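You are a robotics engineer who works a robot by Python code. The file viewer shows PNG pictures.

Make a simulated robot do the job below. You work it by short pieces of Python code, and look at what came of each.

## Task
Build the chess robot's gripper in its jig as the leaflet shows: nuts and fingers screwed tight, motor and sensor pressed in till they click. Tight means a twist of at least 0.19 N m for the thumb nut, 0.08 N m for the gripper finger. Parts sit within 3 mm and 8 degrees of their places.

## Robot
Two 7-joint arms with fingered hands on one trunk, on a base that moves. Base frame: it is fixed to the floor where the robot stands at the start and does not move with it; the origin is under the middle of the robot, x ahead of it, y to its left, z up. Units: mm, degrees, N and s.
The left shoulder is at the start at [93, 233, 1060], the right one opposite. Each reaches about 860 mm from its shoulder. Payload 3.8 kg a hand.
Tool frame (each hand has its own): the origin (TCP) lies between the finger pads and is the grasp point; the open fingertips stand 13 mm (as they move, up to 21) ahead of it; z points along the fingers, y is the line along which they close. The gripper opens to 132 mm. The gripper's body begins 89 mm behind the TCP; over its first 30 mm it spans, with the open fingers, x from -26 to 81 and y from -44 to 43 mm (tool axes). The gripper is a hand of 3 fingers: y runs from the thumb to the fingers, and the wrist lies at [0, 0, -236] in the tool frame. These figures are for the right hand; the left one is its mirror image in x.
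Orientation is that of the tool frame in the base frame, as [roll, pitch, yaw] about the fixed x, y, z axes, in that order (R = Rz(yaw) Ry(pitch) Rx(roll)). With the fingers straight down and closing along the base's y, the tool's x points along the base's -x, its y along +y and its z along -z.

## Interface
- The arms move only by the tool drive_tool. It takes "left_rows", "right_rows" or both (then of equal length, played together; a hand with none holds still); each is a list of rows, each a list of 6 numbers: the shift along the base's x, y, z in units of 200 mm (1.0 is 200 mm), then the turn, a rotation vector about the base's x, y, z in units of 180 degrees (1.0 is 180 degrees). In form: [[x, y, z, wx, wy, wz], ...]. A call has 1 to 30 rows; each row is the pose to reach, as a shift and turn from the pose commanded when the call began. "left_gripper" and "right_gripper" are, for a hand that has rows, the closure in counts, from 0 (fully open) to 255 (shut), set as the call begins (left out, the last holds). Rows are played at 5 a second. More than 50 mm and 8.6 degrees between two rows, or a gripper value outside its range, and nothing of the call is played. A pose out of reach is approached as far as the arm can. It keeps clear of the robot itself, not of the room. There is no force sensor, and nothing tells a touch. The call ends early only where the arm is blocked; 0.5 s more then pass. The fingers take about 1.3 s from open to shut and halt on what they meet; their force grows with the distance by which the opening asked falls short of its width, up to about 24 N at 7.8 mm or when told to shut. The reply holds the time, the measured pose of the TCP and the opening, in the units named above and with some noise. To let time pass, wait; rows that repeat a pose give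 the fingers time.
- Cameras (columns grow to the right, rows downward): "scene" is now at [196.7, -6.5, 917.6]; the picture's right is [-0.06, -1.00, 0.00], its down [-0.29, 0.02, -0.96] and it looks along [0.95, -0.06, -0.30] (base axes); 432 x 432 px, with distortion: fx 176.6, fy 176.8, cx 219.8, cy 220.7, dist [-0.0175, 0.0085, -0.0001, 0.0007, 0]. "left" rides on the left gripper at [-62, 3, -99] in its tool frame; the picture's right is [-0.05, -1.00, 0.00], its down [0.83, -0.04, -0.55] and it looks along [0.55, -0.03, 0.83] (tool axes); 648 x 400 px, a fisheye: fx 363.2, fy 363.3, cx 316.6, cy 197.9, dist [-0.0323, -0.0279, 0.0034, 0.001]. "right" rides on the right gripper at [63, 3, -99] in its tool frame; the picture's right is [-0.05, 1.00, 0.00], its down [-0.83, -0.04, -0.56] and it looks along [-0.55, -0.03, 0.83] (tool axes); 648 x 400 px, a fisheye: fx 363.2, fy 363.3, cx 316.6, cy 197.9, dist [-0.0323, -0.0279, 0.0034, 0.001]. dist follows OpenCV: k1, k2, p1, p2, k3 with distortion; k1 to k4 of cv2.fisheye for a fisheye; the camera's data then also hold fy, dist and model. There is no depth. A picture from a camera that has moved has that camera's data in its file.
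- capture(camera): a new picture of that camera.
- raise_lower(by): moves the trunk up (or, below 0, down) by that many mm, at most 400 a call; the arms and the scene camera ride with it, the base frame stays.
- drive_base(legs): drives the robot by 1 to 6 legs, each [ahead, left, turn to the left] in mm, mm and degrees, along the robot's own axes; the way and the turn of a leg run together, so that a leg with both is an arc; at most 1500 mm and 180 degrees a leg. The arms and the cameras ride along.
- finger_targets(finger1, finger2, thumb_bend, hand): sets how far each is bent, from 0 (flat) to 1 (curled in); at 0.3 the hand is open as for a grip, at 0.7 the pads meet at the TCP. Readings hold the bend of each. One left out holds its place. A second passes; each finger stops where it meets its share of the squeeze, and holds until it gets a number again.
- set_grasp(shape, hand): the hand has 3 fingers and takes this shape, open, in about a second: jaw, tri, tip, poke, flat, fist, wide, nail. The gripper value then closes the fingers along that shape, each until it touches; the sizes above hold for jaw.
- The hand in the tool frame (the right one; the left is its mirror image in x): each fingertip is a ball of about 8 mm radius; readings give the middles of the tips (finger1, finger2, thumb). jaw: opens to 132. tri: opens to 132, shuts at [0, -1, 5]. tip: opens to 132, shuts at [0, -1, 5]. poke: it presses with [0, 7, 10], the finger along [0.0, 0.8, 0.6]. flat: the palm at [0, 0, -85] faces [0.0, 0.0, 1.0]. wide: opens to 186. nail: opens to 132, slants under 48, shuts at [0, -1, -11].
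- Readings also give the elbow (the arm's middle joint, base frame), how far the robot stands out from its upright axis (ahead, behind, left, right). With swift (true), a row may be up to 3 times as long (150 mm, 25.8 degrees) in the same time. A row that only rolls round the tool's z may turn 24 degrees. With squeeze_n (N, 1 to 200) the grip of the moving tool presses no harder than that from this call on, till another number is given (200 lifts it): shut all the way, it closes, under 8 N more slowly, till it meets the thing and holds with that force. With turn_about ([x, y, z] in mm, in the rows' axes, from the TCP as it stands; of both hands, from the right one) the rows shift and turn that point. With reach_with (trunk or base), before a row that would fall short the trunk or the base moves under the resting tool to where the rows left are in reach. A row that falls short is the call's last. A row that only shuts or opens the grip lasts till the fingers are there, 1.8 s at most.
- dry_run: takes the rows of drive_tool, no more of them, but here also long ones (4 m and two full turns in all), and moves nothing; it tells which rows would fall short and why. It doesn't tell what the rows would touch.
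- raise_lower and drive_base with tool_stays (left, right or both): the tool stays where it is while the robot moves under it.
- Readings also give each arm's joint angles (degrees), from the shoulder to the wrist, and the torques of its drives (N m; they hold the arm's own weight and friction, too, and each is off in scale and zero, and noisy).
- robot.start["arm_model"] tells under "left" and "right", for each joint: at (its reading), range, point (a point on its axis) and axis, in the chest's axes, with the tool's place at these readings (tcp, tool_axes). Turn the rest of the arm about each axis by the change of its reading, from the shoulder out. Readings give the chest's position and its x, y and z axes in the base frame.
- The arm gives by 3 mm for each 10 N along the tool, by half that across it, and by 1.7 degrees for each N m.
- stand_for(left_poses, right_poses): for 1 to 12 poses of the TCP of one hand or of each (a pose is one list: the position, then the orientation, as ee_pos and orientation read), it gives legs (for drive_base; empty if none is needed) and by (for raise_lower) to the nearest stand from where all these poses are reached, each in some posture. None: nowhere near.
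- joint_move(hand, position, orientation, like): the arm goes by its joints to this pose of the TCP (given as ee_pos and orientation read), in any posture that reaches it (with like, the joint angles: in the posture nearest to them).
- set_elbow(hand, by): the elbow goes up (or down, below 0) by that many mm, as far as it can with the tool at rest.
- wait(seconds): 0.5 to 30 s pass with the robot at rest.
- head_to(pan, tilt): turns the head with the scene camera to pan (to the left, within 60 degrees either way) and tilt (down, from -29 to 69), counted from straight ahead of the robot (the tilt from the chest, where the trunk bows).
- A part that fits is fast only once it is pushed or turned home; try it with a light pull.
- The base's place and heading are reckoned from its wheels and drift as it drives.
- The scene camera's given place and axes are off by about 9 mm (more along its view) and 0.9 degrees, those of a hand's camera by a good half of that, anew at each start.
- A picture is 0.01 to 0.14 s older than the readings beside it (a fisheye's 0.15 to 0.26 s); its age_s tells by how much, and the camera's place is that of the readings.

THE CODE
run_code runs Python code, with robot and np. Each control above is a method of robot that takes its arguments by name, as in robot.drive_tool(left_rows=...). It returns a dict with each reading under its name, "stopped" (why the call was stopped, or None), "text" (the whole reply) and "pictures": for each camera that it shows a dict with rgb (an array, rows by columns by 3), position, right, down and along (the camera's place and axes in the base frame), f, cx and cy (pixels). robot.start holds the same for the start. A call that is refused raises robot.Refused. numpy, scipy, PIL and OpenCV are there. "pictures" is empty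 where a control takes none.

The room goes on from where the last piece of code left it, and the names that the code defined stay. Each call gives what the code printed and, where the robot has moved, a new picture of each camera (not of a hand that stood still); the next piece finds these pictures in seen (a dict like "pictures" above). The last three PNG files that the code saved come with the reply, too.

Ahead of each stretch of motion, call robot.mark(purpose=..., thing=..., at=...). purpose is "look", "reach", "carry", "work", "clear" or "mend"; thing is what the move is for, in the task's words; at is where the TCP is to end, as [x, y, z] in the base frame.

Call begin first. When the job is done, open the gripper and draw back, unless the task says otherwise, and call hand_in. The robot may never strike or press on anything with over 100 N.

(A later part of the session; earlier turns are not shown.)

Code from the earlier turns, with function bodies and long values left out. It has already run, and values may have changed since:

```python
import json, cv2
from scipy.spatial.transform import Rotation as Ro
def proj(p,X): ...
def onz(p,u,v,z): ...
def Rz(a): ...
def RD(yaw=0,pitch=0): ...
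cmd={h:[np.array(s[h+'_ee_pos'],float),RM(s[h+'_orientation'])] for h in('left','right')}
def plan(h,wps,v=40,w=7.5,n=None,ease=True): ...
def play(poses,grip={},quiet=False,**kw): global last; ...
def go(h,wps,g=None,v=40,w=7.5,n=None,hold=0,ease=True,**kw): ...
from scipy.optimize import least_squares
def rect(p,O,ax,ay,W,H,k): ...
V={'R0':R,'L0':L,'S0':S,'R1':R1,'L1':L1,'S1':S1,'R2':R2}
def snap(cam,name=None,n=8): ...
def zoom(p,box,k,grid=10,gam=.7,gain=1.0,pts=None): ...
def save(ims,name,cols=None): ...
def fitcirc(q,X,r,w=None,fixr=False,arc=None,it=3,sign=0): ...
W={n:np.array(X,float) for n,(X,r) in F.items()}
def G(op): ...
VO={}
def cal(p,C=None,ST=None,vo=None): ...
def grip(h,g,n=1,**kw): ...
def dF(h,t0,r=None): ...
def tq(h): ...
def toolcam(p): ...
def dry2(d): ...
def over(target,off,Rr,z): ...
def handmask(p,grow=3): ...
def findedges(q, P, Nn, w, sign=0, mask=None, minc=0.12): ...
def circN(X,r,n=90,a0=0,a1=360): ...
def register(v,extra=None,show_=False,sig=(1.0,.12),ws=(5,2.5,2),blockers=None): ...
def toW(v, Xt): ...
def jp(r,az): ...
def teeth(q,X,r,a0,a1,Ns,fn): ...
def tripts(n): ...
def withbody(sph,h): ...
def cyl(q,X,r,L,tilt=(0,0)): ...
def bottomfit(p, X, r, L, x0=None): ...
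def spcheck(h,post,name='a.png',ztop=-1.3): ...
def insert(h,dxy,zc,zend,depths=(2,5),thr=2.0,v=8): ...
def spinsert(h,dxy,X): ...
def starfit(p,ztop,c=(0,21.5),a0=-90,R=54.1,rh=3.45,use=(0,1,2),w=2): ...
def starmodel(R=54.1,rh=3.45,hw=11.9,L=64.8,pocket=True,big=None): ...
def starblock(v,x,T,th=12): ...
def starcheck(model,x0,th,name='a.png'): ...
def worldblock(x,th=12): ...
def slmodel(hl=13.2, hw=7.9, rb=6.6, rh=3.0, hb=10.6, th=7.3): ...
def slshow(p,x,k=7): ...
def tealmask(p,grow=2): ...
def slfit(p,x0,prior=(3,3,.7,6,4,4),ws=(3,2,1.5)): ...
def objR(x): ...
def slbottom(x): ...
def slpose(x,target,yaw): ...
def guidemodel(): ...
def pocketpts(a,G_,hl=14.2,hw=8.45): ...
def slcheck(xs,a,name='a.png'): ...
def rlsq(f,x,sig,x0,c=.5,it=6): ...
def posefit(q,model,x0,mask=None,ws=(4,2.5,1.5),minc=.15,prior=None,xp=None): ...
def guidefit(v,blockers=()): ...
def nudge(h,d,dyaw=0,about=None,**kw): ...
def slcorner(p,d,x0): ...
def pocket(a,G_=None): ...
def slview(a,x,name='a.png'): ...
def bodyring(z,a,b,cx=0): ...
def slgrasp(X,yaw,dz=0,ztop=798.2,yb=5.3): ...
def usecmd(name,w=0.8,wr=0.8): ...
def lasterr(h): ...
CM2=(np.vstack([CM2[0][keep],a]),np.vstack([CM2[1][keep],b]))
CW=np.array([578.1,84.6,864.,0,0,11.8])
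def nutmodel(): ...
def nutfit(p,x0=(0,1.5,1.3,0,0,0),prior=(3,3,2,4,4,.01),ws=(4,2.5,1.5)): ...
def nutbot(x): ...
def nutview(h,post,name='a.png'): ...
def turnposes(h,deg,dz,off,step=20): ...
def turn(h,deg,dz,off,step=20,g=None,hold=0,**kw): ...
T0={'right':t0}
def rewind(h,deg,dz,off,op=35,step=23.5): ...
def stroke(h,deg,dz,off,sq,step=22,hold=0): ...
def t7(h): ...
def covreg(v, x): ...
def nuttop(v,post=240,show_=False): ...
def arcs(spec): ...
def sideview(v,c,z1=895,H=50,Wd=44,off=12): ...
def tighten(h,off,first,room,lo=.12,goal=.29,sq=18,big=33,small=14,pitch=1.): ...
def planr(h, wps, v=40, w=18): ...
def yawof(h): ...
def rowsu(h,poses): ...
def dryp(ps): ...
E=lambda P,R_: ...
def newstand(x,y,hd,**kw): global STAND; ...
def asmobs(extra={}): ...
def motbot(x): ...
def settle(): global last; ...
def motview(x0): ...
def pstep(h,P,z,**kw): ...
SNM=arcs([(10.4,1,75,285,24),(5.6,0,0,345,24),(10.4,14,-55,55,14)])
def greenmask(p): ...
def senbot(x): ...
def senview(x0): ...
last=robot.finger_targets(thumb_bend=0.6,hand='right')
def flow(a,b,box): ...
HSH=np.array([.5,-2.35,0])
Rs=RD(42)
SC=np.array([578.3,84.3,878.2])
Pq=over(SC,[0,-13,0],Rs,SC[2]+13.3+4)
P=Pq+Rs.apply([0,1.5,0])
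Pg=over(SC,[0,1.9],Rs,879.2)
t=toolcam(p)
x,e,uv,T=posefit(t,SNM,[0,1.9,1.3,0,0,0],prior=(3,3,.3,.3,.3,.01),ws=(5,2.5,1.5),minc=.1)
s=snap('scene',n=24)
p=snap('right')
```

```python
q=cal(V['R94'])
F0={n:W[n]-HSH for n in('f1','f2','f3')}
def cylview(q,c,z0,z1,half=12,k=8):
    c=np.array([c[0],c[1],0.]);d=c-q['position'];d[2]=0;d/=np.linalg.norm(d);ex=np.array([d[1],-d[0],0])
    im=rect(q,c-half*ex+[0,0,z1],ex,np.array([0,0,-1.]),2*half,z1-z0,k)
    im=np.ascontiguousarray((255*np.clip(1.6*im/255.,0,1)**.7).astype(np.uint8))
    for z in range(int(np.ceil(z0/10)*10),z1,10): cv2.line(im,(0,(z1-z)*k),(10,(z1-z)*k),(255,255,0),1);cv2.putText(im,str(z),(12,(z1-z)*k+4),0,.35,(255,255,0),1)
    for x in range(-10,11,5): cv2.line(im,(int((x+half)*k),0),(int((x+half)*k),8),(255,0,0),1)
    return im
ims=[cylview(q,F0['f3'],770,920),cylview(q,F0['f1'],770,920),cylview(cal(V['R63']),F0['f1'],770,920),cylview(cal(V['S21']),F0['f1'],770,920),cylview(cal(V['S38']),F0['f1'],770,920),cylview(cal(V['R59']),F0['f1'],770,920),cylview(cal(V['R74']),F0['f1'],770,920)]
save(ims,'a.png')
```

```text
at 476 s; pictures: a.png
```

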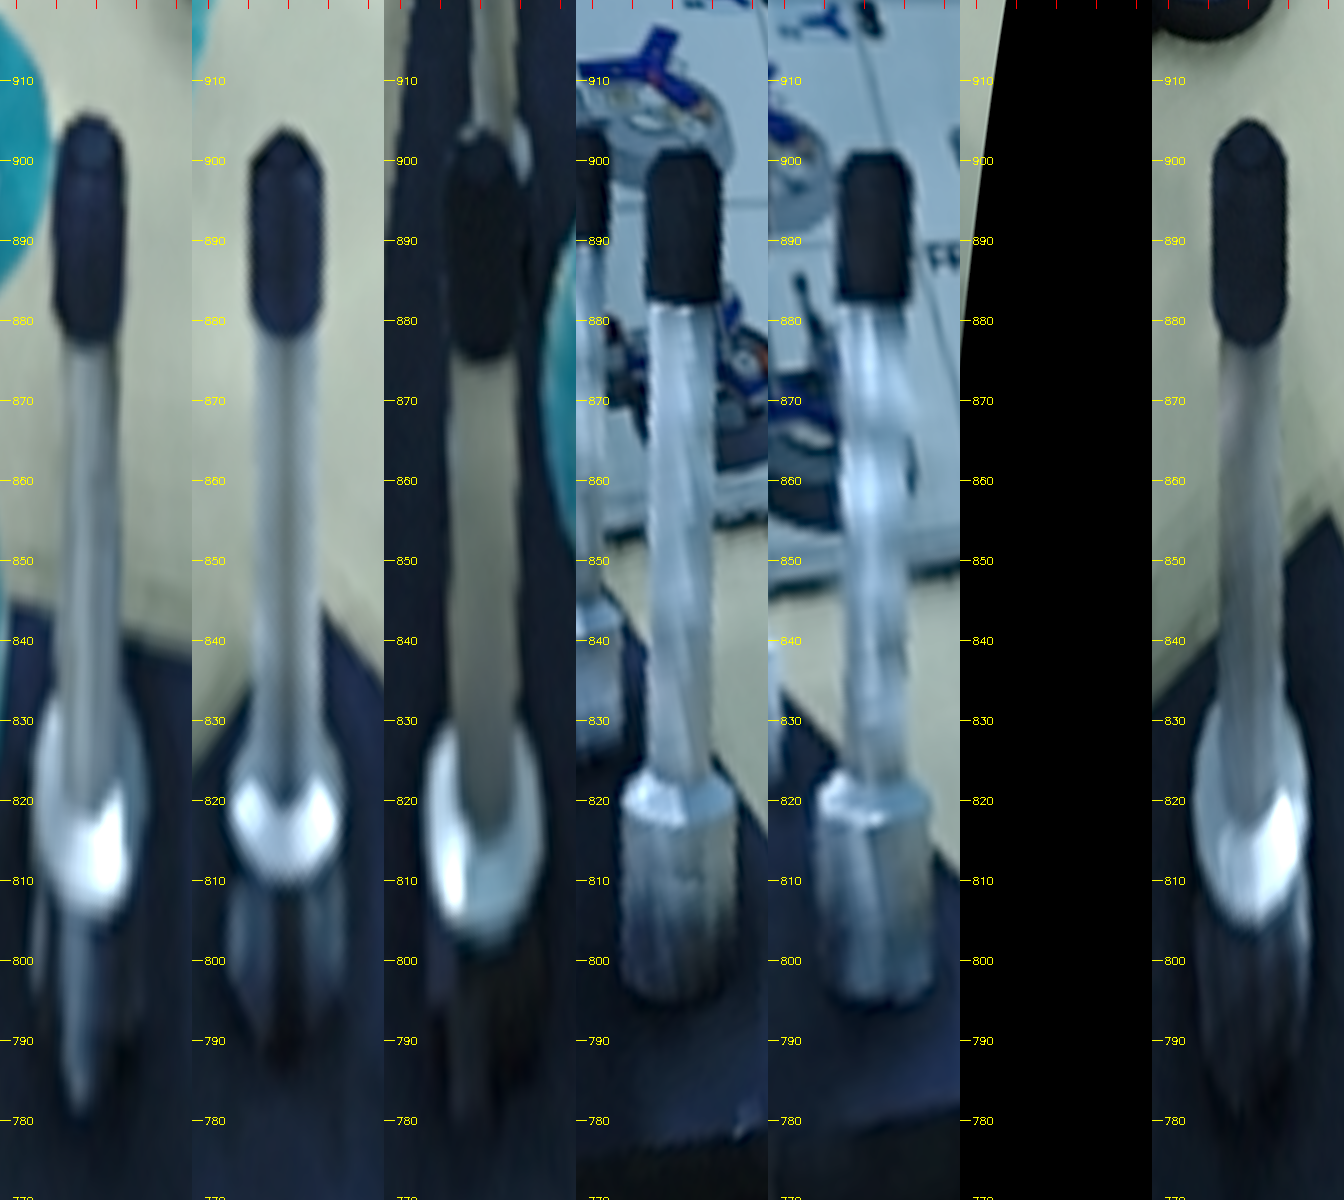

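```python
p=snap('scene')
save([cv2.resize(p['rgb'].astype(np.uint8),None,fx=3,fy=3,interpolation=cv2.INTER_CUBIC)],'a.png')
```

```text
(p, box, k, grid=10, gam=0.7, gain=1.0, pts=None)
S49
at 476 s; pictures: a.png
```

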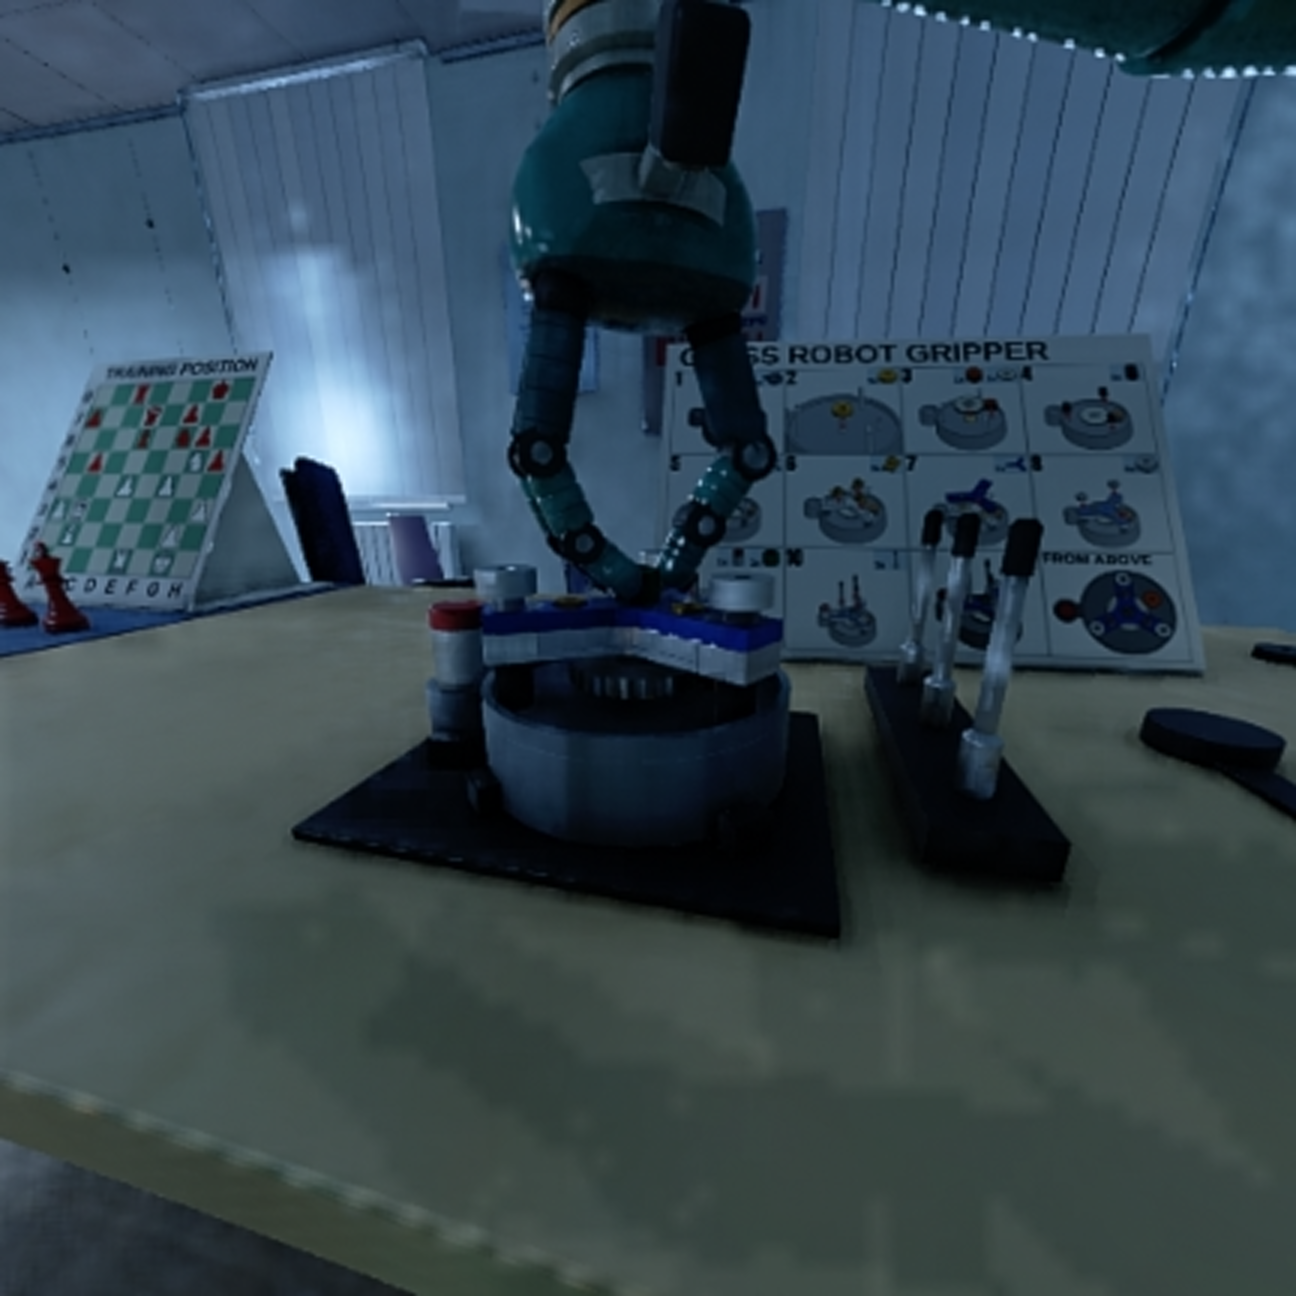

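```python
h='right'
OFF=np.array([6.,0.])
Pf=over(W['f1'],OFF,RD(178),928)
robot.mark(purpose='clear',thing='sensor',at=[579.6,82.9,915])
go(h,[([579.57,82.89,879.5],None)],quiet=True,v=5,ease=False)
ps=[tuple(cmd[h])]*2+plan(h,[([579.57,82.89,912],None)],v=14)
play({h:ps},{h:G(26)},quiet=True)
ps=planr(h,[([582,50,930],35),(Pf,136)],v=30,w=18)
print(len(ps),Pf); dryp({h:ps})
p=snap('right')
save([zoom(cal(p),(0,0,648,400),2,0,gain=1.3)],'a.png')
```

```text
10 [589.89 -54.05 928.  ]
every row is in reach
R110 tcp [579.57  83.68 911.89] err [ 0.    0.79 -0.11] rot err [-0.09  0.06 -0.05] tips [[11.0, 20.6, 4.8], [-12.2, 20.9, 5.6], [-0.4, -22.3, 3.4]] 25.6
at 479 s; pictures: scene, right, a.png
```

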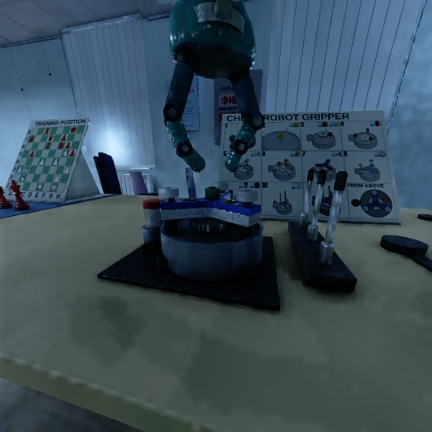

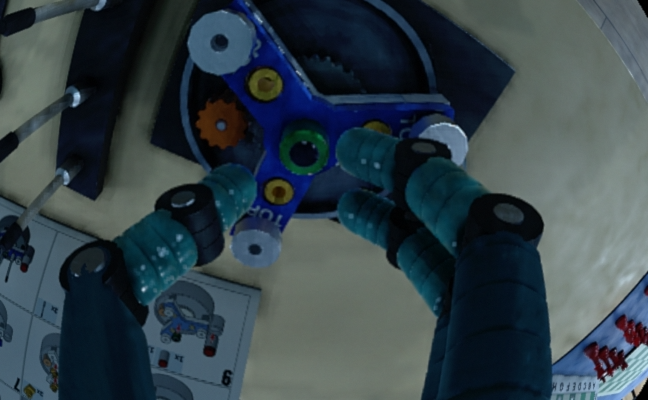

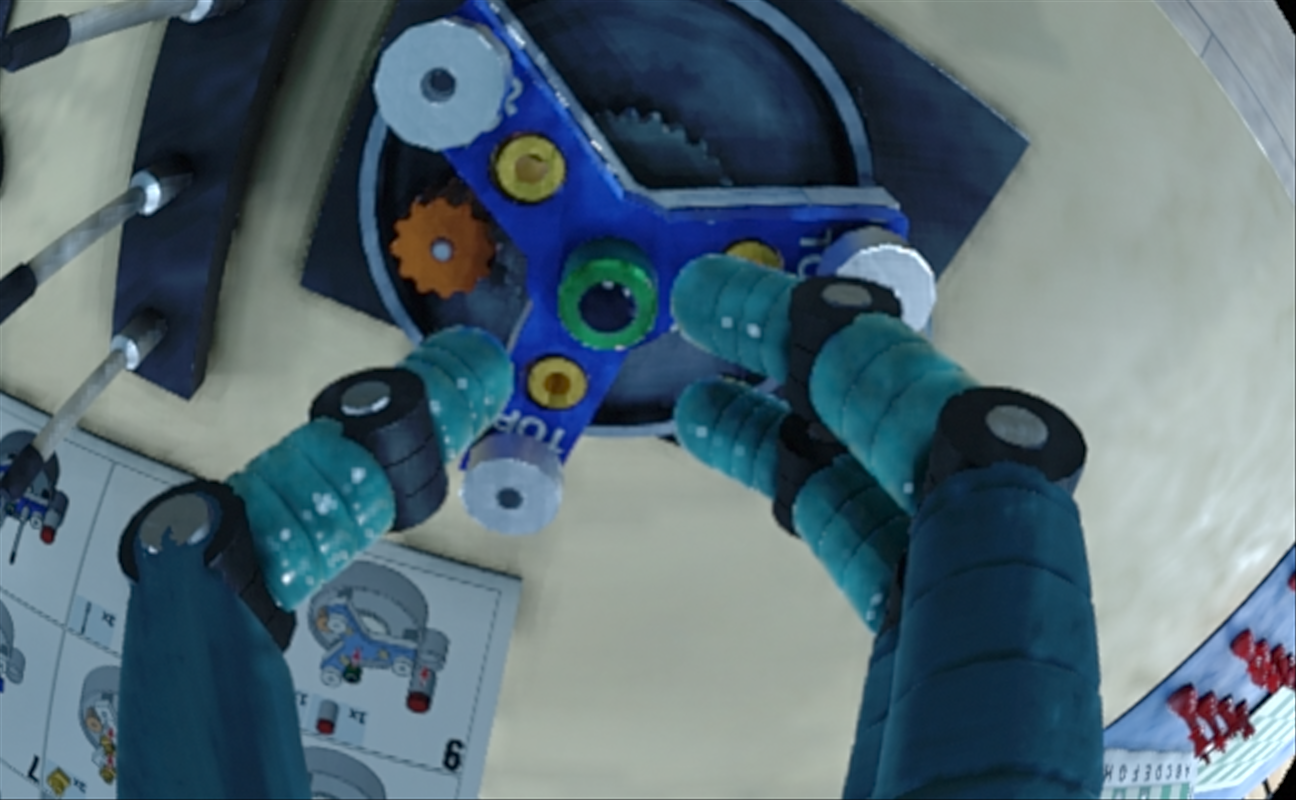

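```python
usecmd('R110');register('R110',blockers=worldblock(CW,19))
robot.mark(purpose='reach',thing='gripper finger',at=Pf.tolist())
ps=planr(h,[([582,50,930],35),(Pf,136)],v=30,w=18);ps+=[ps[-1]]*2
play({h:ps},{h:G(22)},swift=True)
p=snap('right');usecmd(p['name']);s=snap('scene')
q=cal(p)
save([zoom(q,(0,0,648,400),2,0,gain=1.3,pts=proj(q,[W['f1'],W['f2'],W['f3'],W['f1']-[0,0,81],W['f2']-[0,0,81]]))],'a.png')
```

```text
R110 reg [ 0.16 -0.44 -4.14 -0.01  0.   -0.01] n 76 med px 0.23
t 481.2 stopped None
  right [590.1, -54.7, 928.6] [-179.8, -0.1, -1.8] open 22.4 q [114.2, 68.9, -52.9, 132.9, 111.0, -100.8, -146.5] err [ 0.21 -0.65  0.6 ]
R111 tcp [589.6  -52.88 927.62] err [-0.28  1.18 -0.38] rot err [0.33 0.08 0.1 ] tips [[12.0, 18.5, 5.0], [-12.1, 18.6, 4.1], [0.5, -19.3, 3.8]] 22.4
S50
at 481 s; pictures: scene, right, a.png
```

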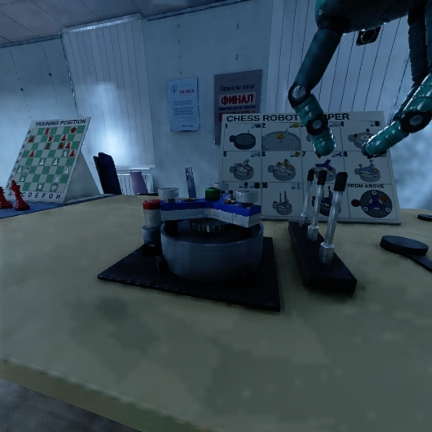

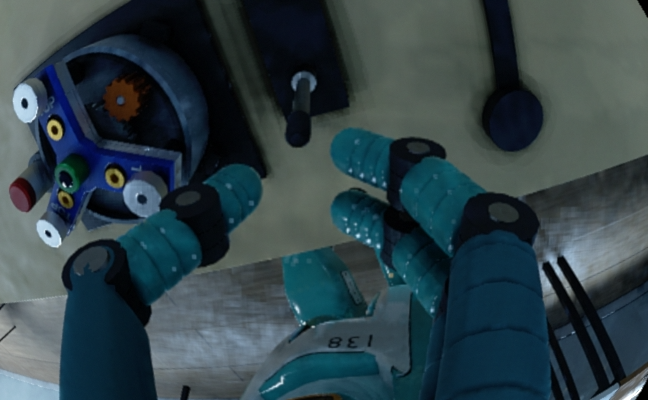

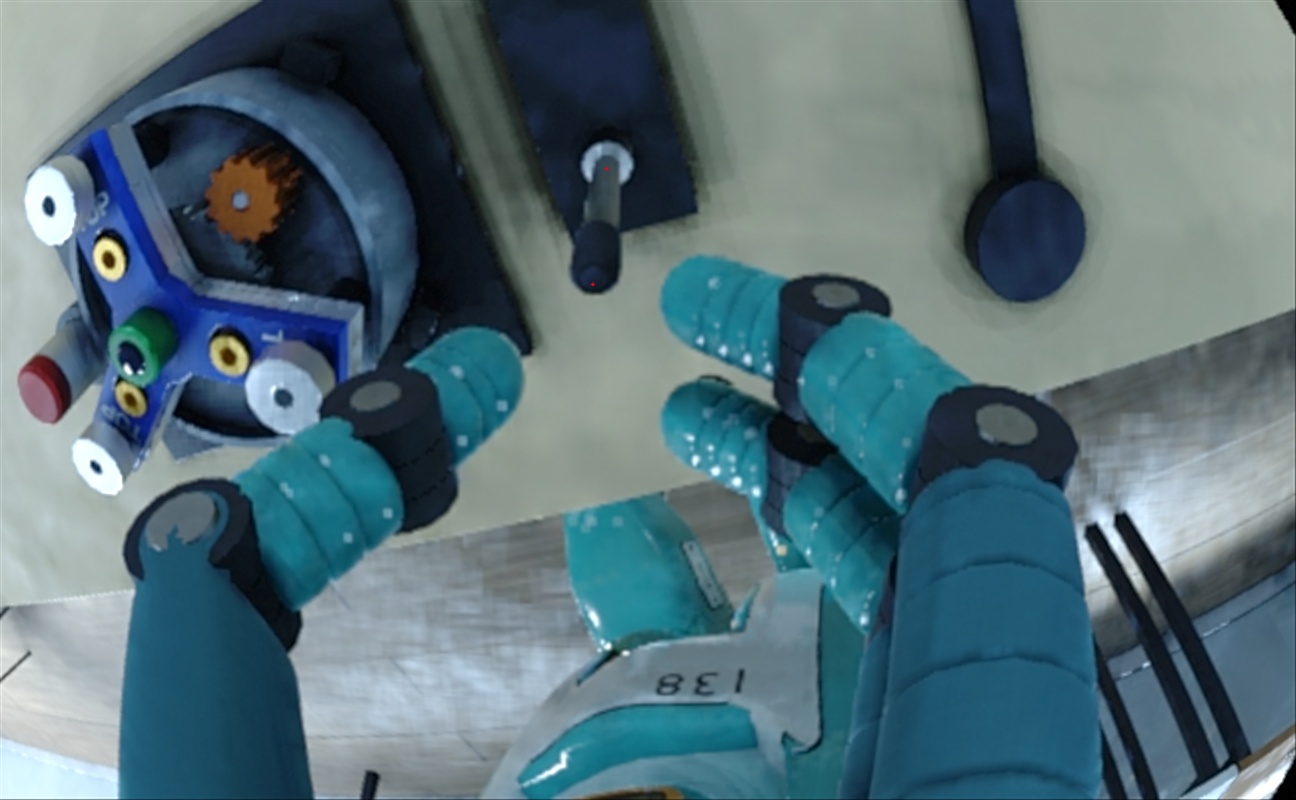

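```python
VO['R110']=np.zeros(6)
q=cal(V['R111'])
ims=[zoom(q,(270,55,335,160),8,10,gain=2.2,gam=.6)]
register('S50',sig=(3,.1),ws=(3,2,1.5))
ims+=[cylview(cal(V['S50']),W['f1'],790,930,half=24,k=6),cylview(cal(V['R110']),W['f1'],790,930,half=24,k=6)]
save(ims,'a.png')
for v in ['R110','R111']:
    x,e,uv,T=posefit(cal(V[v]),CM2,CW,mask=handmask(V[v]),prior=[3,3,3,1,1,2]);print(v,x,e,len(uv))
```

```text
S50 reg [-1.43 -0.75 -0.11 -0.01 -0.01 -0.  ] n 133 med px 0.23
R110 [577.97  85.15 867.55   0.13  -0.6   11.67] 0.3416392184669381 128
R111 [577.23  86.74 862.61  -0.05   0.04  10.95] 0.35146114646931886 186
at 481 s; pictures: a.png
```

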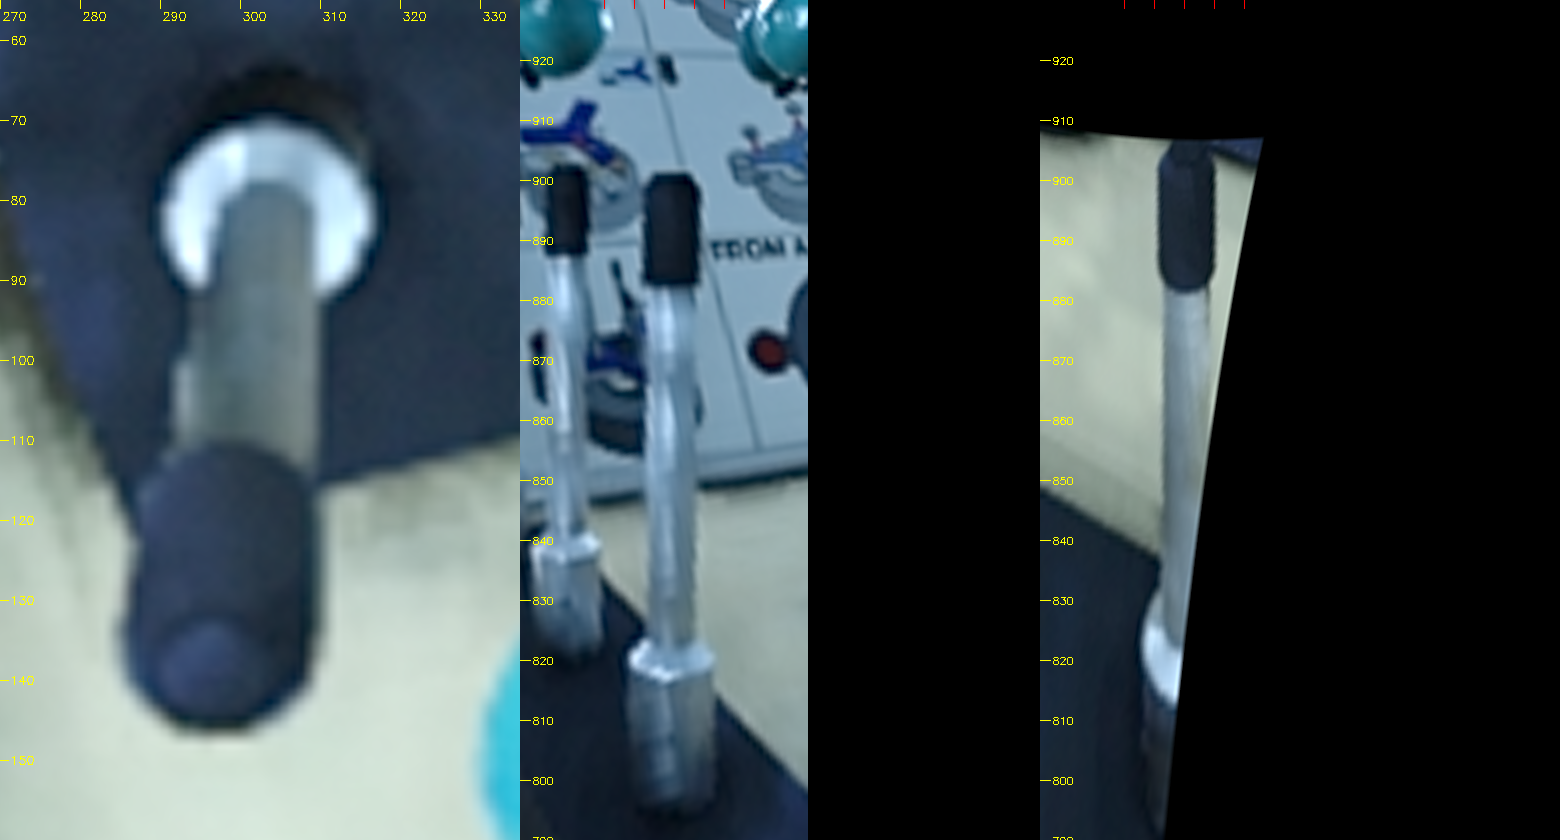

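```python
register('R110',blockers=worldblock(CW,19),sig=(3,.12))
q=cal(V['R111'])
print(onz(q,296.0,138.3,901),onz(q,297.3,134.7,898.6),onz(q,303.3,82.7,819.5))
print(fitcirc(q,onz(q,303.3,82.7,819.5),7.2,arc=(-110,110),w=1.5))
print(fitcirc(q,onz(q,297.3,134.7,898.6),4.65,arc=(95,265),w=1.2))
q0=cal(V['R110']);qs=cal(V['S50'])
save([cylview(q0,W['f1'],790,930,half=24,k=6),cylview(q0,W['f2'],790,930,half=24,k=6),cylview(q0,W['f3'],790,930,half=24,k=6),cylview(qs,W['f2'],790,930,half=24,k=6),cylview(qs,W['f3'],790,930,half=24,k=6)],'a.png')
print(q0['position'],qs['position'],q['position'])
```

```text
R110 reg [ 0.18 -0.51 -4.15  0.01  0.01 -0.  ] n 76 med px 0.24
[597.49 -54.36 901.  ] [597.87 -54.78 898.6 ] [596.63 -54.45 819.5 ]
(array([596.66, -54.51, 819.5 ]), np.float64(7.491530878225098), np.float64(0.051201029260205644))
(array([597.4 , -54.67, 898.6 ]), np.float64(4.532528510616338), np.float64(0.04083275921152586))
[ 526.42   47.52 1004.99] [375.95 -23.22 906.05] [ 652.57  -66.23 1025.03]
at 481 s; pictures: a.png
```

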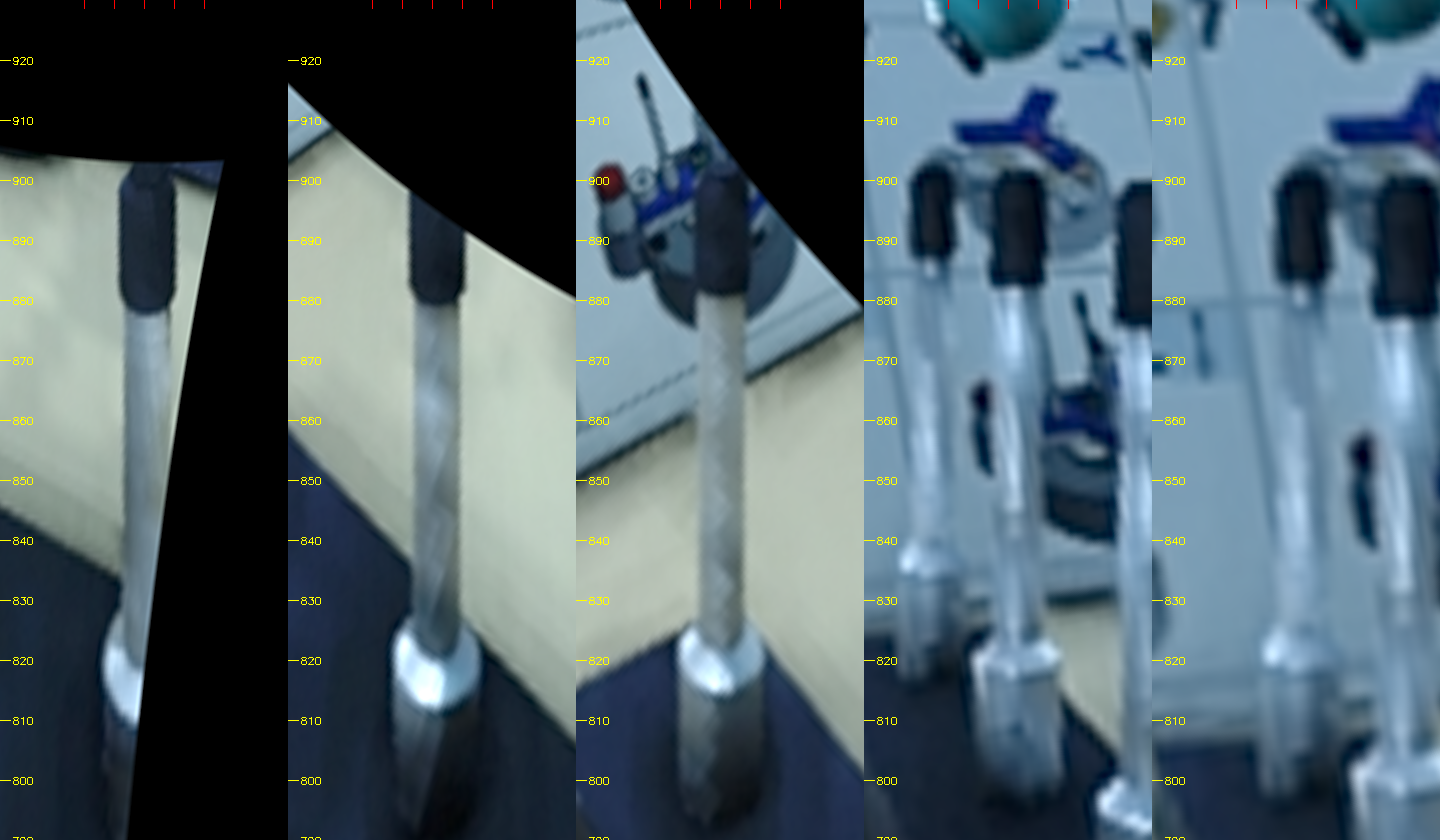

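```python
OFF=np.array([6.1,-.3]);F=np.array([596.9,-54.55])
P=over(F,OFF,cmd[h][1],897.6)
robot.mark(purpose='reach',thing='gripper finger',at=P.tolist())
go(h,[(P+[0,0,14],None),(P,None)],v=12,hold=2)
p=snap('right');usecmd(p['name']);s=snap('scene');T0[h]=tq(h)
q=cal(p);register(s['name'],sig=(3,.1),ws=(3,2,1.5))
tp=np.array(last['right_fingertips']);t=toolcam(p)
save([zoom(q,(240,60,380,240),5,10,gain=2.,gam=.6,pts=proj(q,[[*F,901],[*F,819.5]])),cylview(cal(s),F,860,930,half=35,k=12)],'a.png')
```

```text
t 482.7 stopped None
  right [591.6, -53.3, 897.8] [-179.9, -0.1, -1.9] open 22.4 q [110.3, 68.5, -54.7, 134.8, 106.1, -98.7, -146.3] err [0.81 1.34 0.2 ]
R112 tcp [590.92 -52.47 897.95] err [0.13 2.17 0.35] rot err [ 0.19 -0.15 -0.04] tips [[12.0, 18.5, 5.0], [-12.1, 18.6, 4.1], [0.5, -19.3, 3.8]] 22.4
S51
S51 reg [-1.49 -0.78 -0.06 -0.01 -0.01 -0.  ] n 124 med px 0.24
at 483 s; pictures: scene, right, a.png
```

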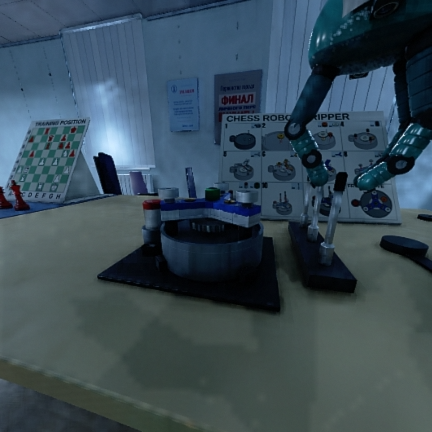

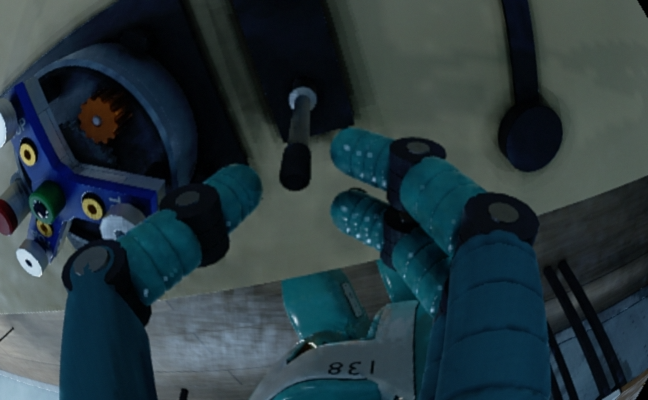

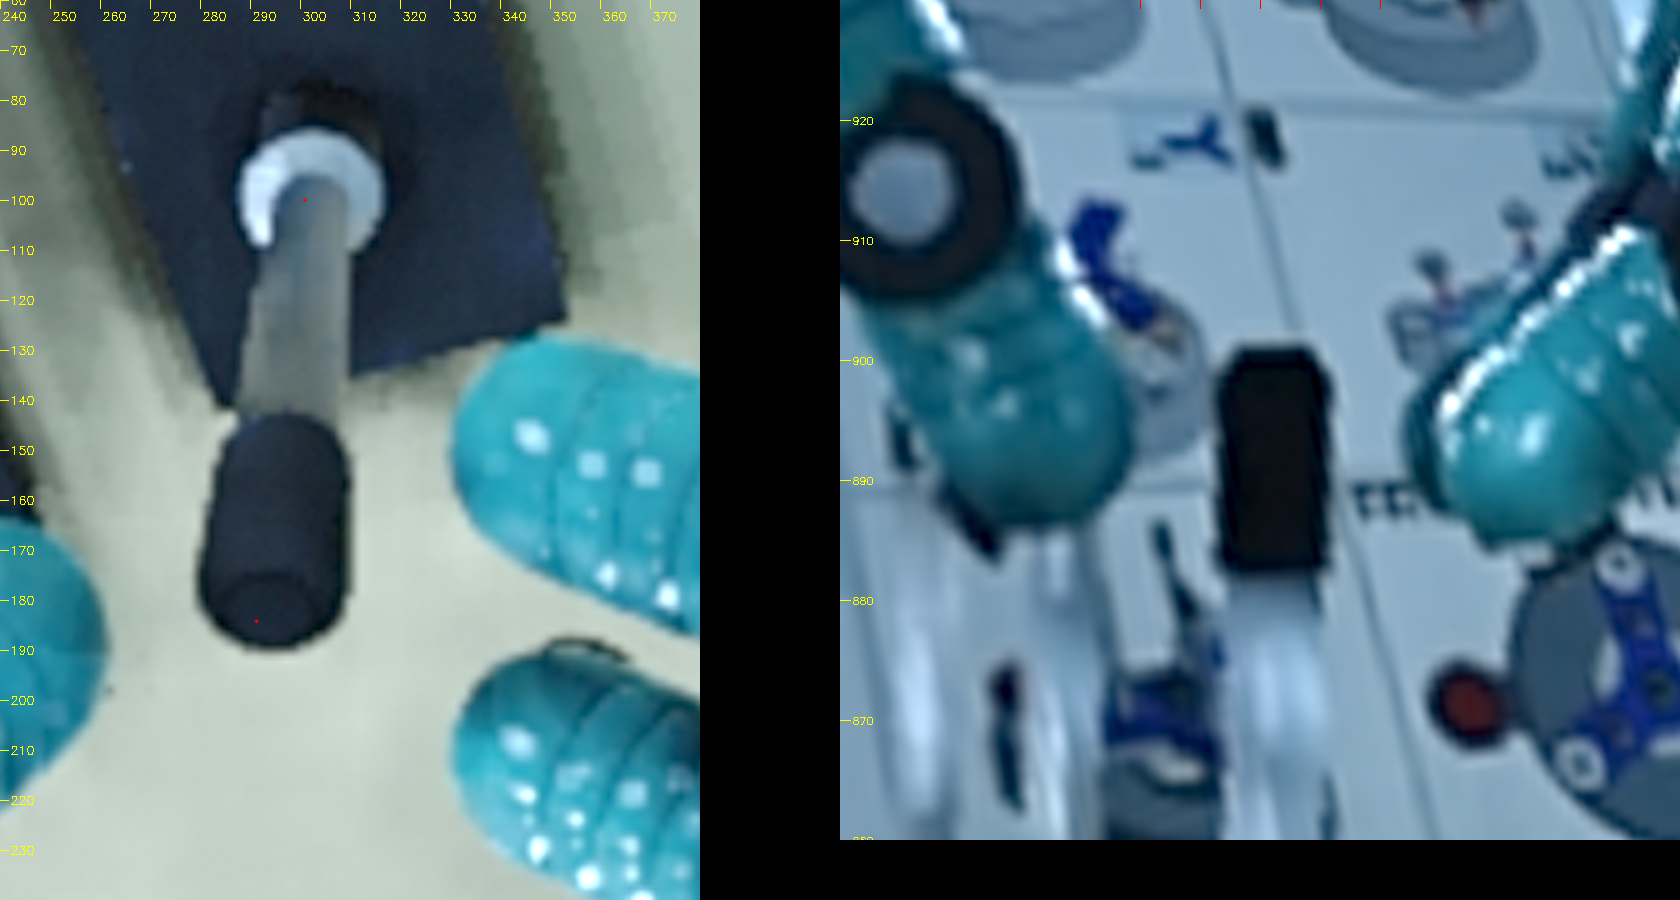

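```python
t=toolcam(V['R112'])
print('top',onz(t,293.7,181.3,-3.4),'knurl',onz(t,302.3,99.8,78.1))
r=grip(h,255,1,squeeze_n=8)
print(r['right_fingertips'],r['right_bend'],r['right_opening'],tq(h)-T0[h])
settle();print(last['right_fingertips'],last['right_bend'])
p=snap('right');usecmd(p['name']);s=snap('scene')
q=cal(p);register(s['name'],sig=(3,.1),ws=(3,2,1.5))
save([zoom(q,(240,60,380,240),5,10,gain=2.,gam=.6,pts=proj(q,[[*F,901],[*F,819.5]])),cylview(cal(s),F,790,930,half=35,k=6)],'a.png')
```

```text
top [ 7.    0.73 -3.4 ] knurl [ 6.    0.66 78.1 ]
t 484.0 stopped None
  right [591.7, -53.4, 897.9] [-179.9, -0.1, -1.9] open 2.1 q [110.3, 68.6, -54.7, 134.8, 106.1, -98.8, -146.3] err [0.91 1.24 0.3 ]
[[11.8, 8.7, 6.1], [-12.1, 5.5, 3.9], [0.2, -10.4, 4.0]] [0.69, 0.71, 0.68] 2.1 [-0.23  0.39 -0.17 -0.01 -0.08  0.02  0.  ]
[[11.8, 8.7, 6.1], [-11.9, 1.7, 1.6], [0.3, -10.8, 2.4]] [0.69, 0.73, 0.68]
R113 tcp [590.94 -52.64 897.84] err [0.15 2.   0.24] rot err [ 0.15 -0.16 -0.05] tips [[11.8, 8.7, 6.1], [-11.9, 1.7, 1.6], [0.3, -10.8, 2.4]] 2.8
S52
S52 reg [-1.51 -0.8  -0.07  0.02 -0.   -0.  ] n 130 med px 0.23
at 485 s; pictures: scene, right, a.png
```

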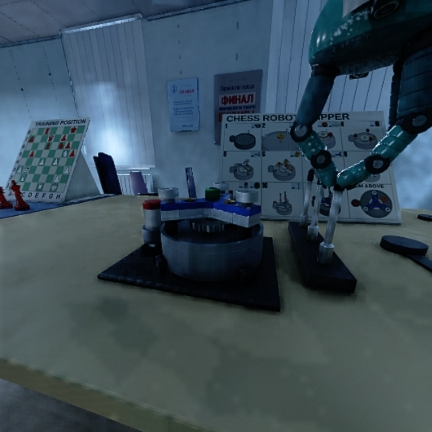

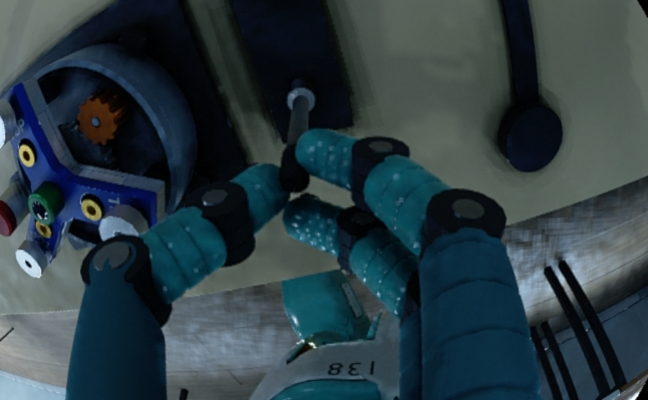

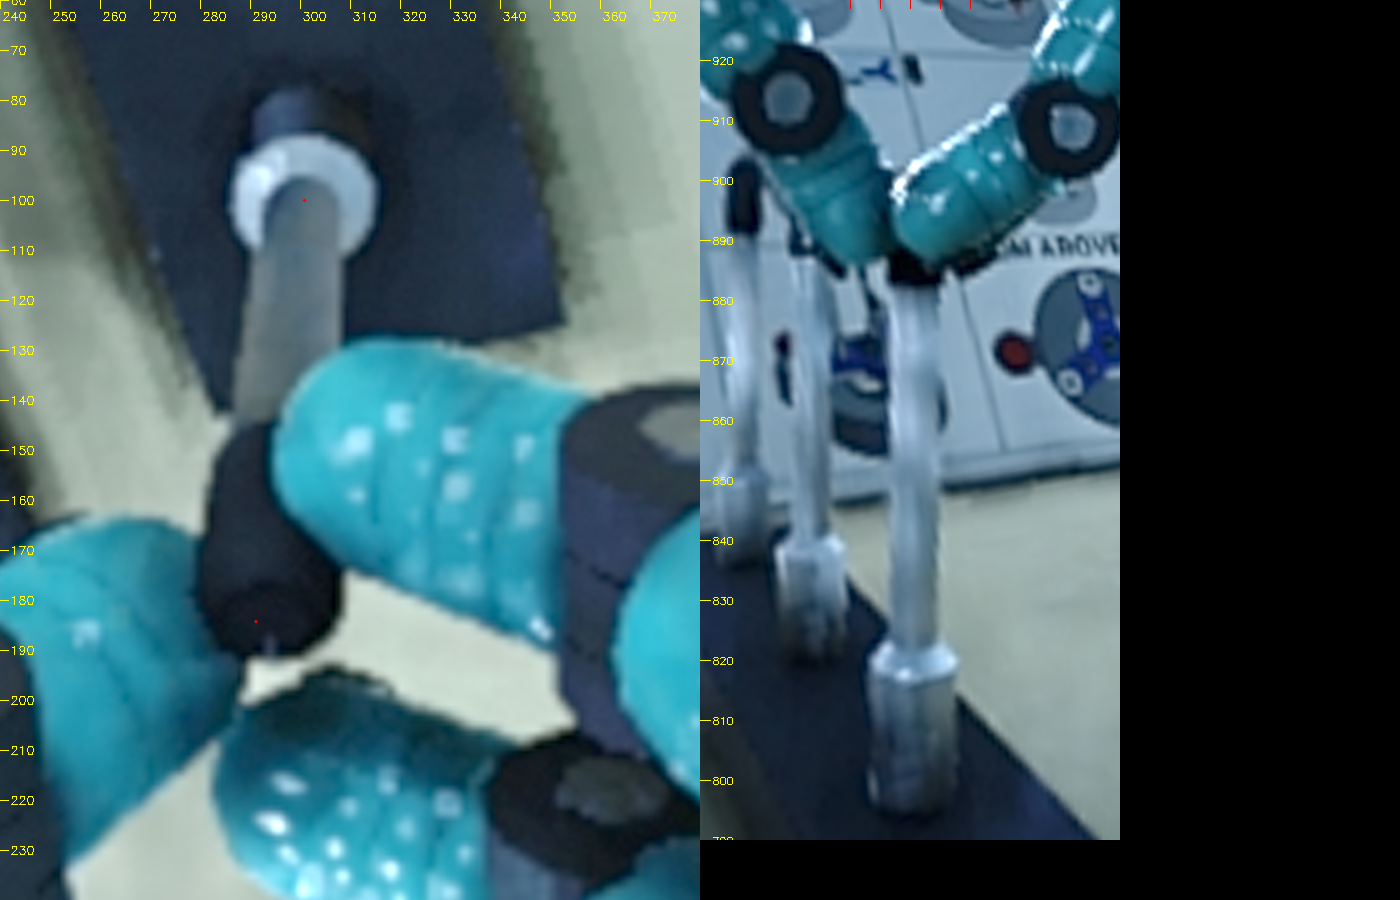

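```python
P=cmd[h][0].copy();T0[h]=tq(h)
robot.mark(purpose='carry',thing='gripper finger',at=(P+[0,0,45]).tolist())
ps=[(P+[0,0,z],cmd[h][1]) for z in (2,6,12,20,30,40,45,45,45)]
r=play({h:ps});print(r['right_fingertips'],dF(h,T0[h]))
p=snap('right');usecmd(p['name']);s=snap('scene')
q=cal(p);register(s['name'],sig=(3,.1),ws=(3,2,1.5))
save([zoom(q,(240,60,380,240),5,10,gain=2.,gam=.6),cylview(cal(s),F,810,960,half=35,k=6)],'a.png')
```

```text
t 486.5 stopped None
  right [590.3, -51.8, 942.9] [-179.9, -0.1, -1.9] open 2.8 q [115.2, 68.5, -51.3, 131.5, 112.9, -102.7, -146.3] err [-0.49  2.84  0.3 ]
[[11.8, 8.7, 6.1], [-11.9, 1.7, 1.6], [-0.4, -9.8, 3.5]] 0.8559900742250601
R114 tcp [589.74 -52.62 943.25] err [-1.05  2.02  0.65] rot err [ 0.07 -0.05 -0.  ] tips [[11.8, 8.7, 6.1], [-11.9, 1.7, 1.6], [-0.4, -9.8, 3.5]] 2.8
S53
S53 reg [-1.42 -0.72 -0.12 -0.01 -0.02 -0.  ] n 132 med px 0.23
at 487 s; pictures: scene, right, a.png
```

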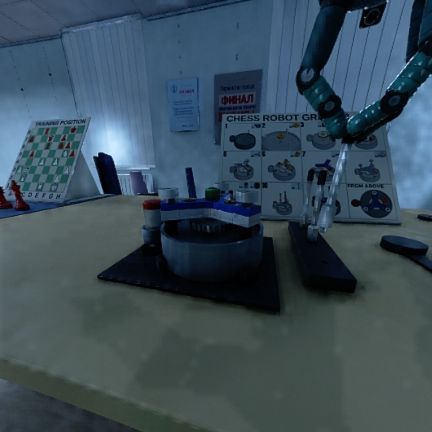

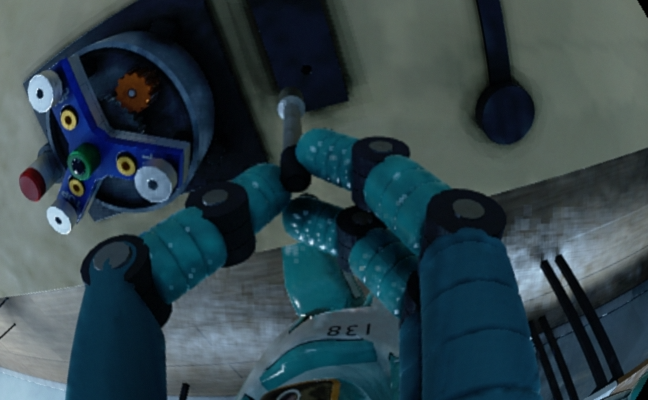

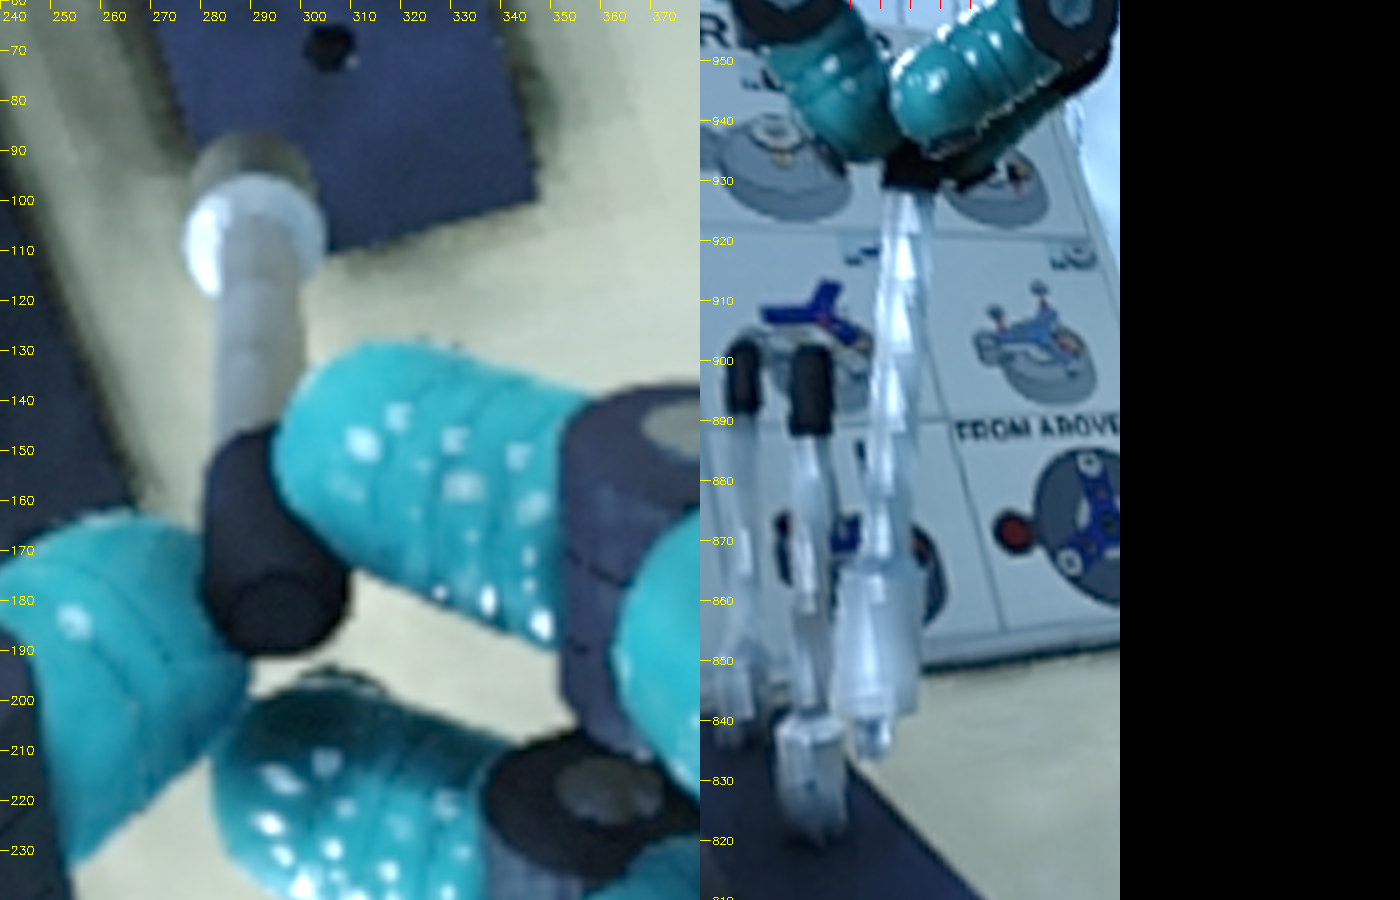

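```python
def rodmodel():
    # along the rod from its top: (s, radius)
    return dict(top=0.,ch=2.4,blk=18.7,sh=81.5,kb=104.,end=112.)
def rodfit(v,x0,ztop=-3.4,pic=True):
    # x=[top x, top y, slope x, slope y] in the tool frame
    t=toolcam(V[v]);m=handmask(V[v],grow=1);x=np.array(x0,float)
    P,N=arcs([(4.53,2.4,110,250,20),(7.45,81.5,-125,125,40),(7.2,104,-55,55,12)])
    def T(x):
        d=np.array([x[2],x[3],1.]);d/=np.linalg.norm(d);Rr=Ro.align_vectors([d],[[0,0,1.]])[0];return Rr.apply(P)+[x[0],x[1],ztop],Rr.apply(N)
    for w in(4,2.5,1.8):
        uv,n,ok,st=findedges(t,*T(x),w,minc=.25)
        wt=np.r_[np.ones(60),.25*np.ones(12)]
        o=least_squares(lambda y:np.r_[(wt*((proj(t,T(y)[0])-uv)*n).sum(1))[ok],1e-3*(y-x0)],x,loss='cauchy',f_scale=.3);x=o.x
    d=np.array([x[2],x[3],1.]);d/=np.linalg.norm(d);top=np.array([x[0],x[1],ztop])
    print(v,'top',top,'tilt deg',np.degrees(np.arctan(x[2:])),'end',top+112*d,'med',np.median(np.abs(o.fun)).round(2),ok.sum())
    return x,top,d,zoom(t,(260,70,330,200),6,10,gain=2.,gam=.6,pts=proj(t,T(x)[0]))
x112,_,_,i0=rodfit('R112',[7,.7,-.01,0]);x113,_,_,i1=rodfit('R113',[6.5,.4,-.01,0]);xr,top,d,i2=rodfit('R114',[6.3,.8,-.07,-.075])
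save([i0,i1,i2],'a.png')
q0=cal(V['R110']);q1=cal(V['R111']);register('R111',blockers=worldblock(CW,19));q1=cal(V['R111'])
BOSS={}
for k,n in enumerate('ABC'):
    X=np.r_[(CW[:3]+Rz(CW[5]+120*k).apply([29.8,0,0]))[:2],865.2];BOSS[n]=X
    print(n,X,fitcirc(q0,X,6.6,w=1.5),fitcirc(q0,X,3.,w=1.2),fitcirc(q1,X,6.6,w=1.5))
```

```text
R112 top [ 6.96  0.82 -3.4 ] tilt deg [-0.71 -0.1 ] end [  5.56   0.63 108.59] med 0.06 71
R113 top [ 6.2   0.55 -3.4 ] tilt deg [-0.5  -0.48] end [  5.22  -0.39 108.59] med 0.07 70
R114 top [ 6.53  1.22 -3.4 ] tilt deg [-3.62 -4.52] end [ -0.52  -7.59 108.03] med 0.18 72
R111 reg [-0.42 -0.71  0.22  0.04  0.02  0.02] n 114 med px 0.22
A [607.27  90.69 865.2 ] (array([606.48,  91.15, 865.2 ]), np.float64(6.8293393271079035), np.float64(0.05791354888131901)) (array([606.48,  91.18, 865.2 ]), np.float64(2.931614136932268), np.float64(0.04355200412201754)) (array([606.4 ,  91.32, 865.2 ]), np.float64(7.004467969073293), np.float64(0.05593436834343469))
B [558.24 106.82 865.2 ] (array([557.63, 106.27, 865.2 ]), np.float64(7.024507288455653), np.float64(0.13240497479304805)) (array([558.19, 106.76, 865.2 ]), np.float64(3.350650931885656), np.float64(0.09426937919723544)) (array([557.54, 106.39, 865.2 ]), np.float64(6.917985525970803), np.float64(0.0705755468943949))
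C [568.79  56.29 865.2 ] (array([569.06,  56.7 , 865.2 ]), np.float64(6.779047229920815), np.float64(0.04127366302008134)) (array([569.09,  56.64, 865.2 ]), np.float64(3.201069876643012), np.float64(0.0350793388730872)) (array([568.97,  56.89, 865.2 ]), np.float64(6.911215135988164), np.float64(0.07004100033038949))
at 487 s; pictures: a.png
```

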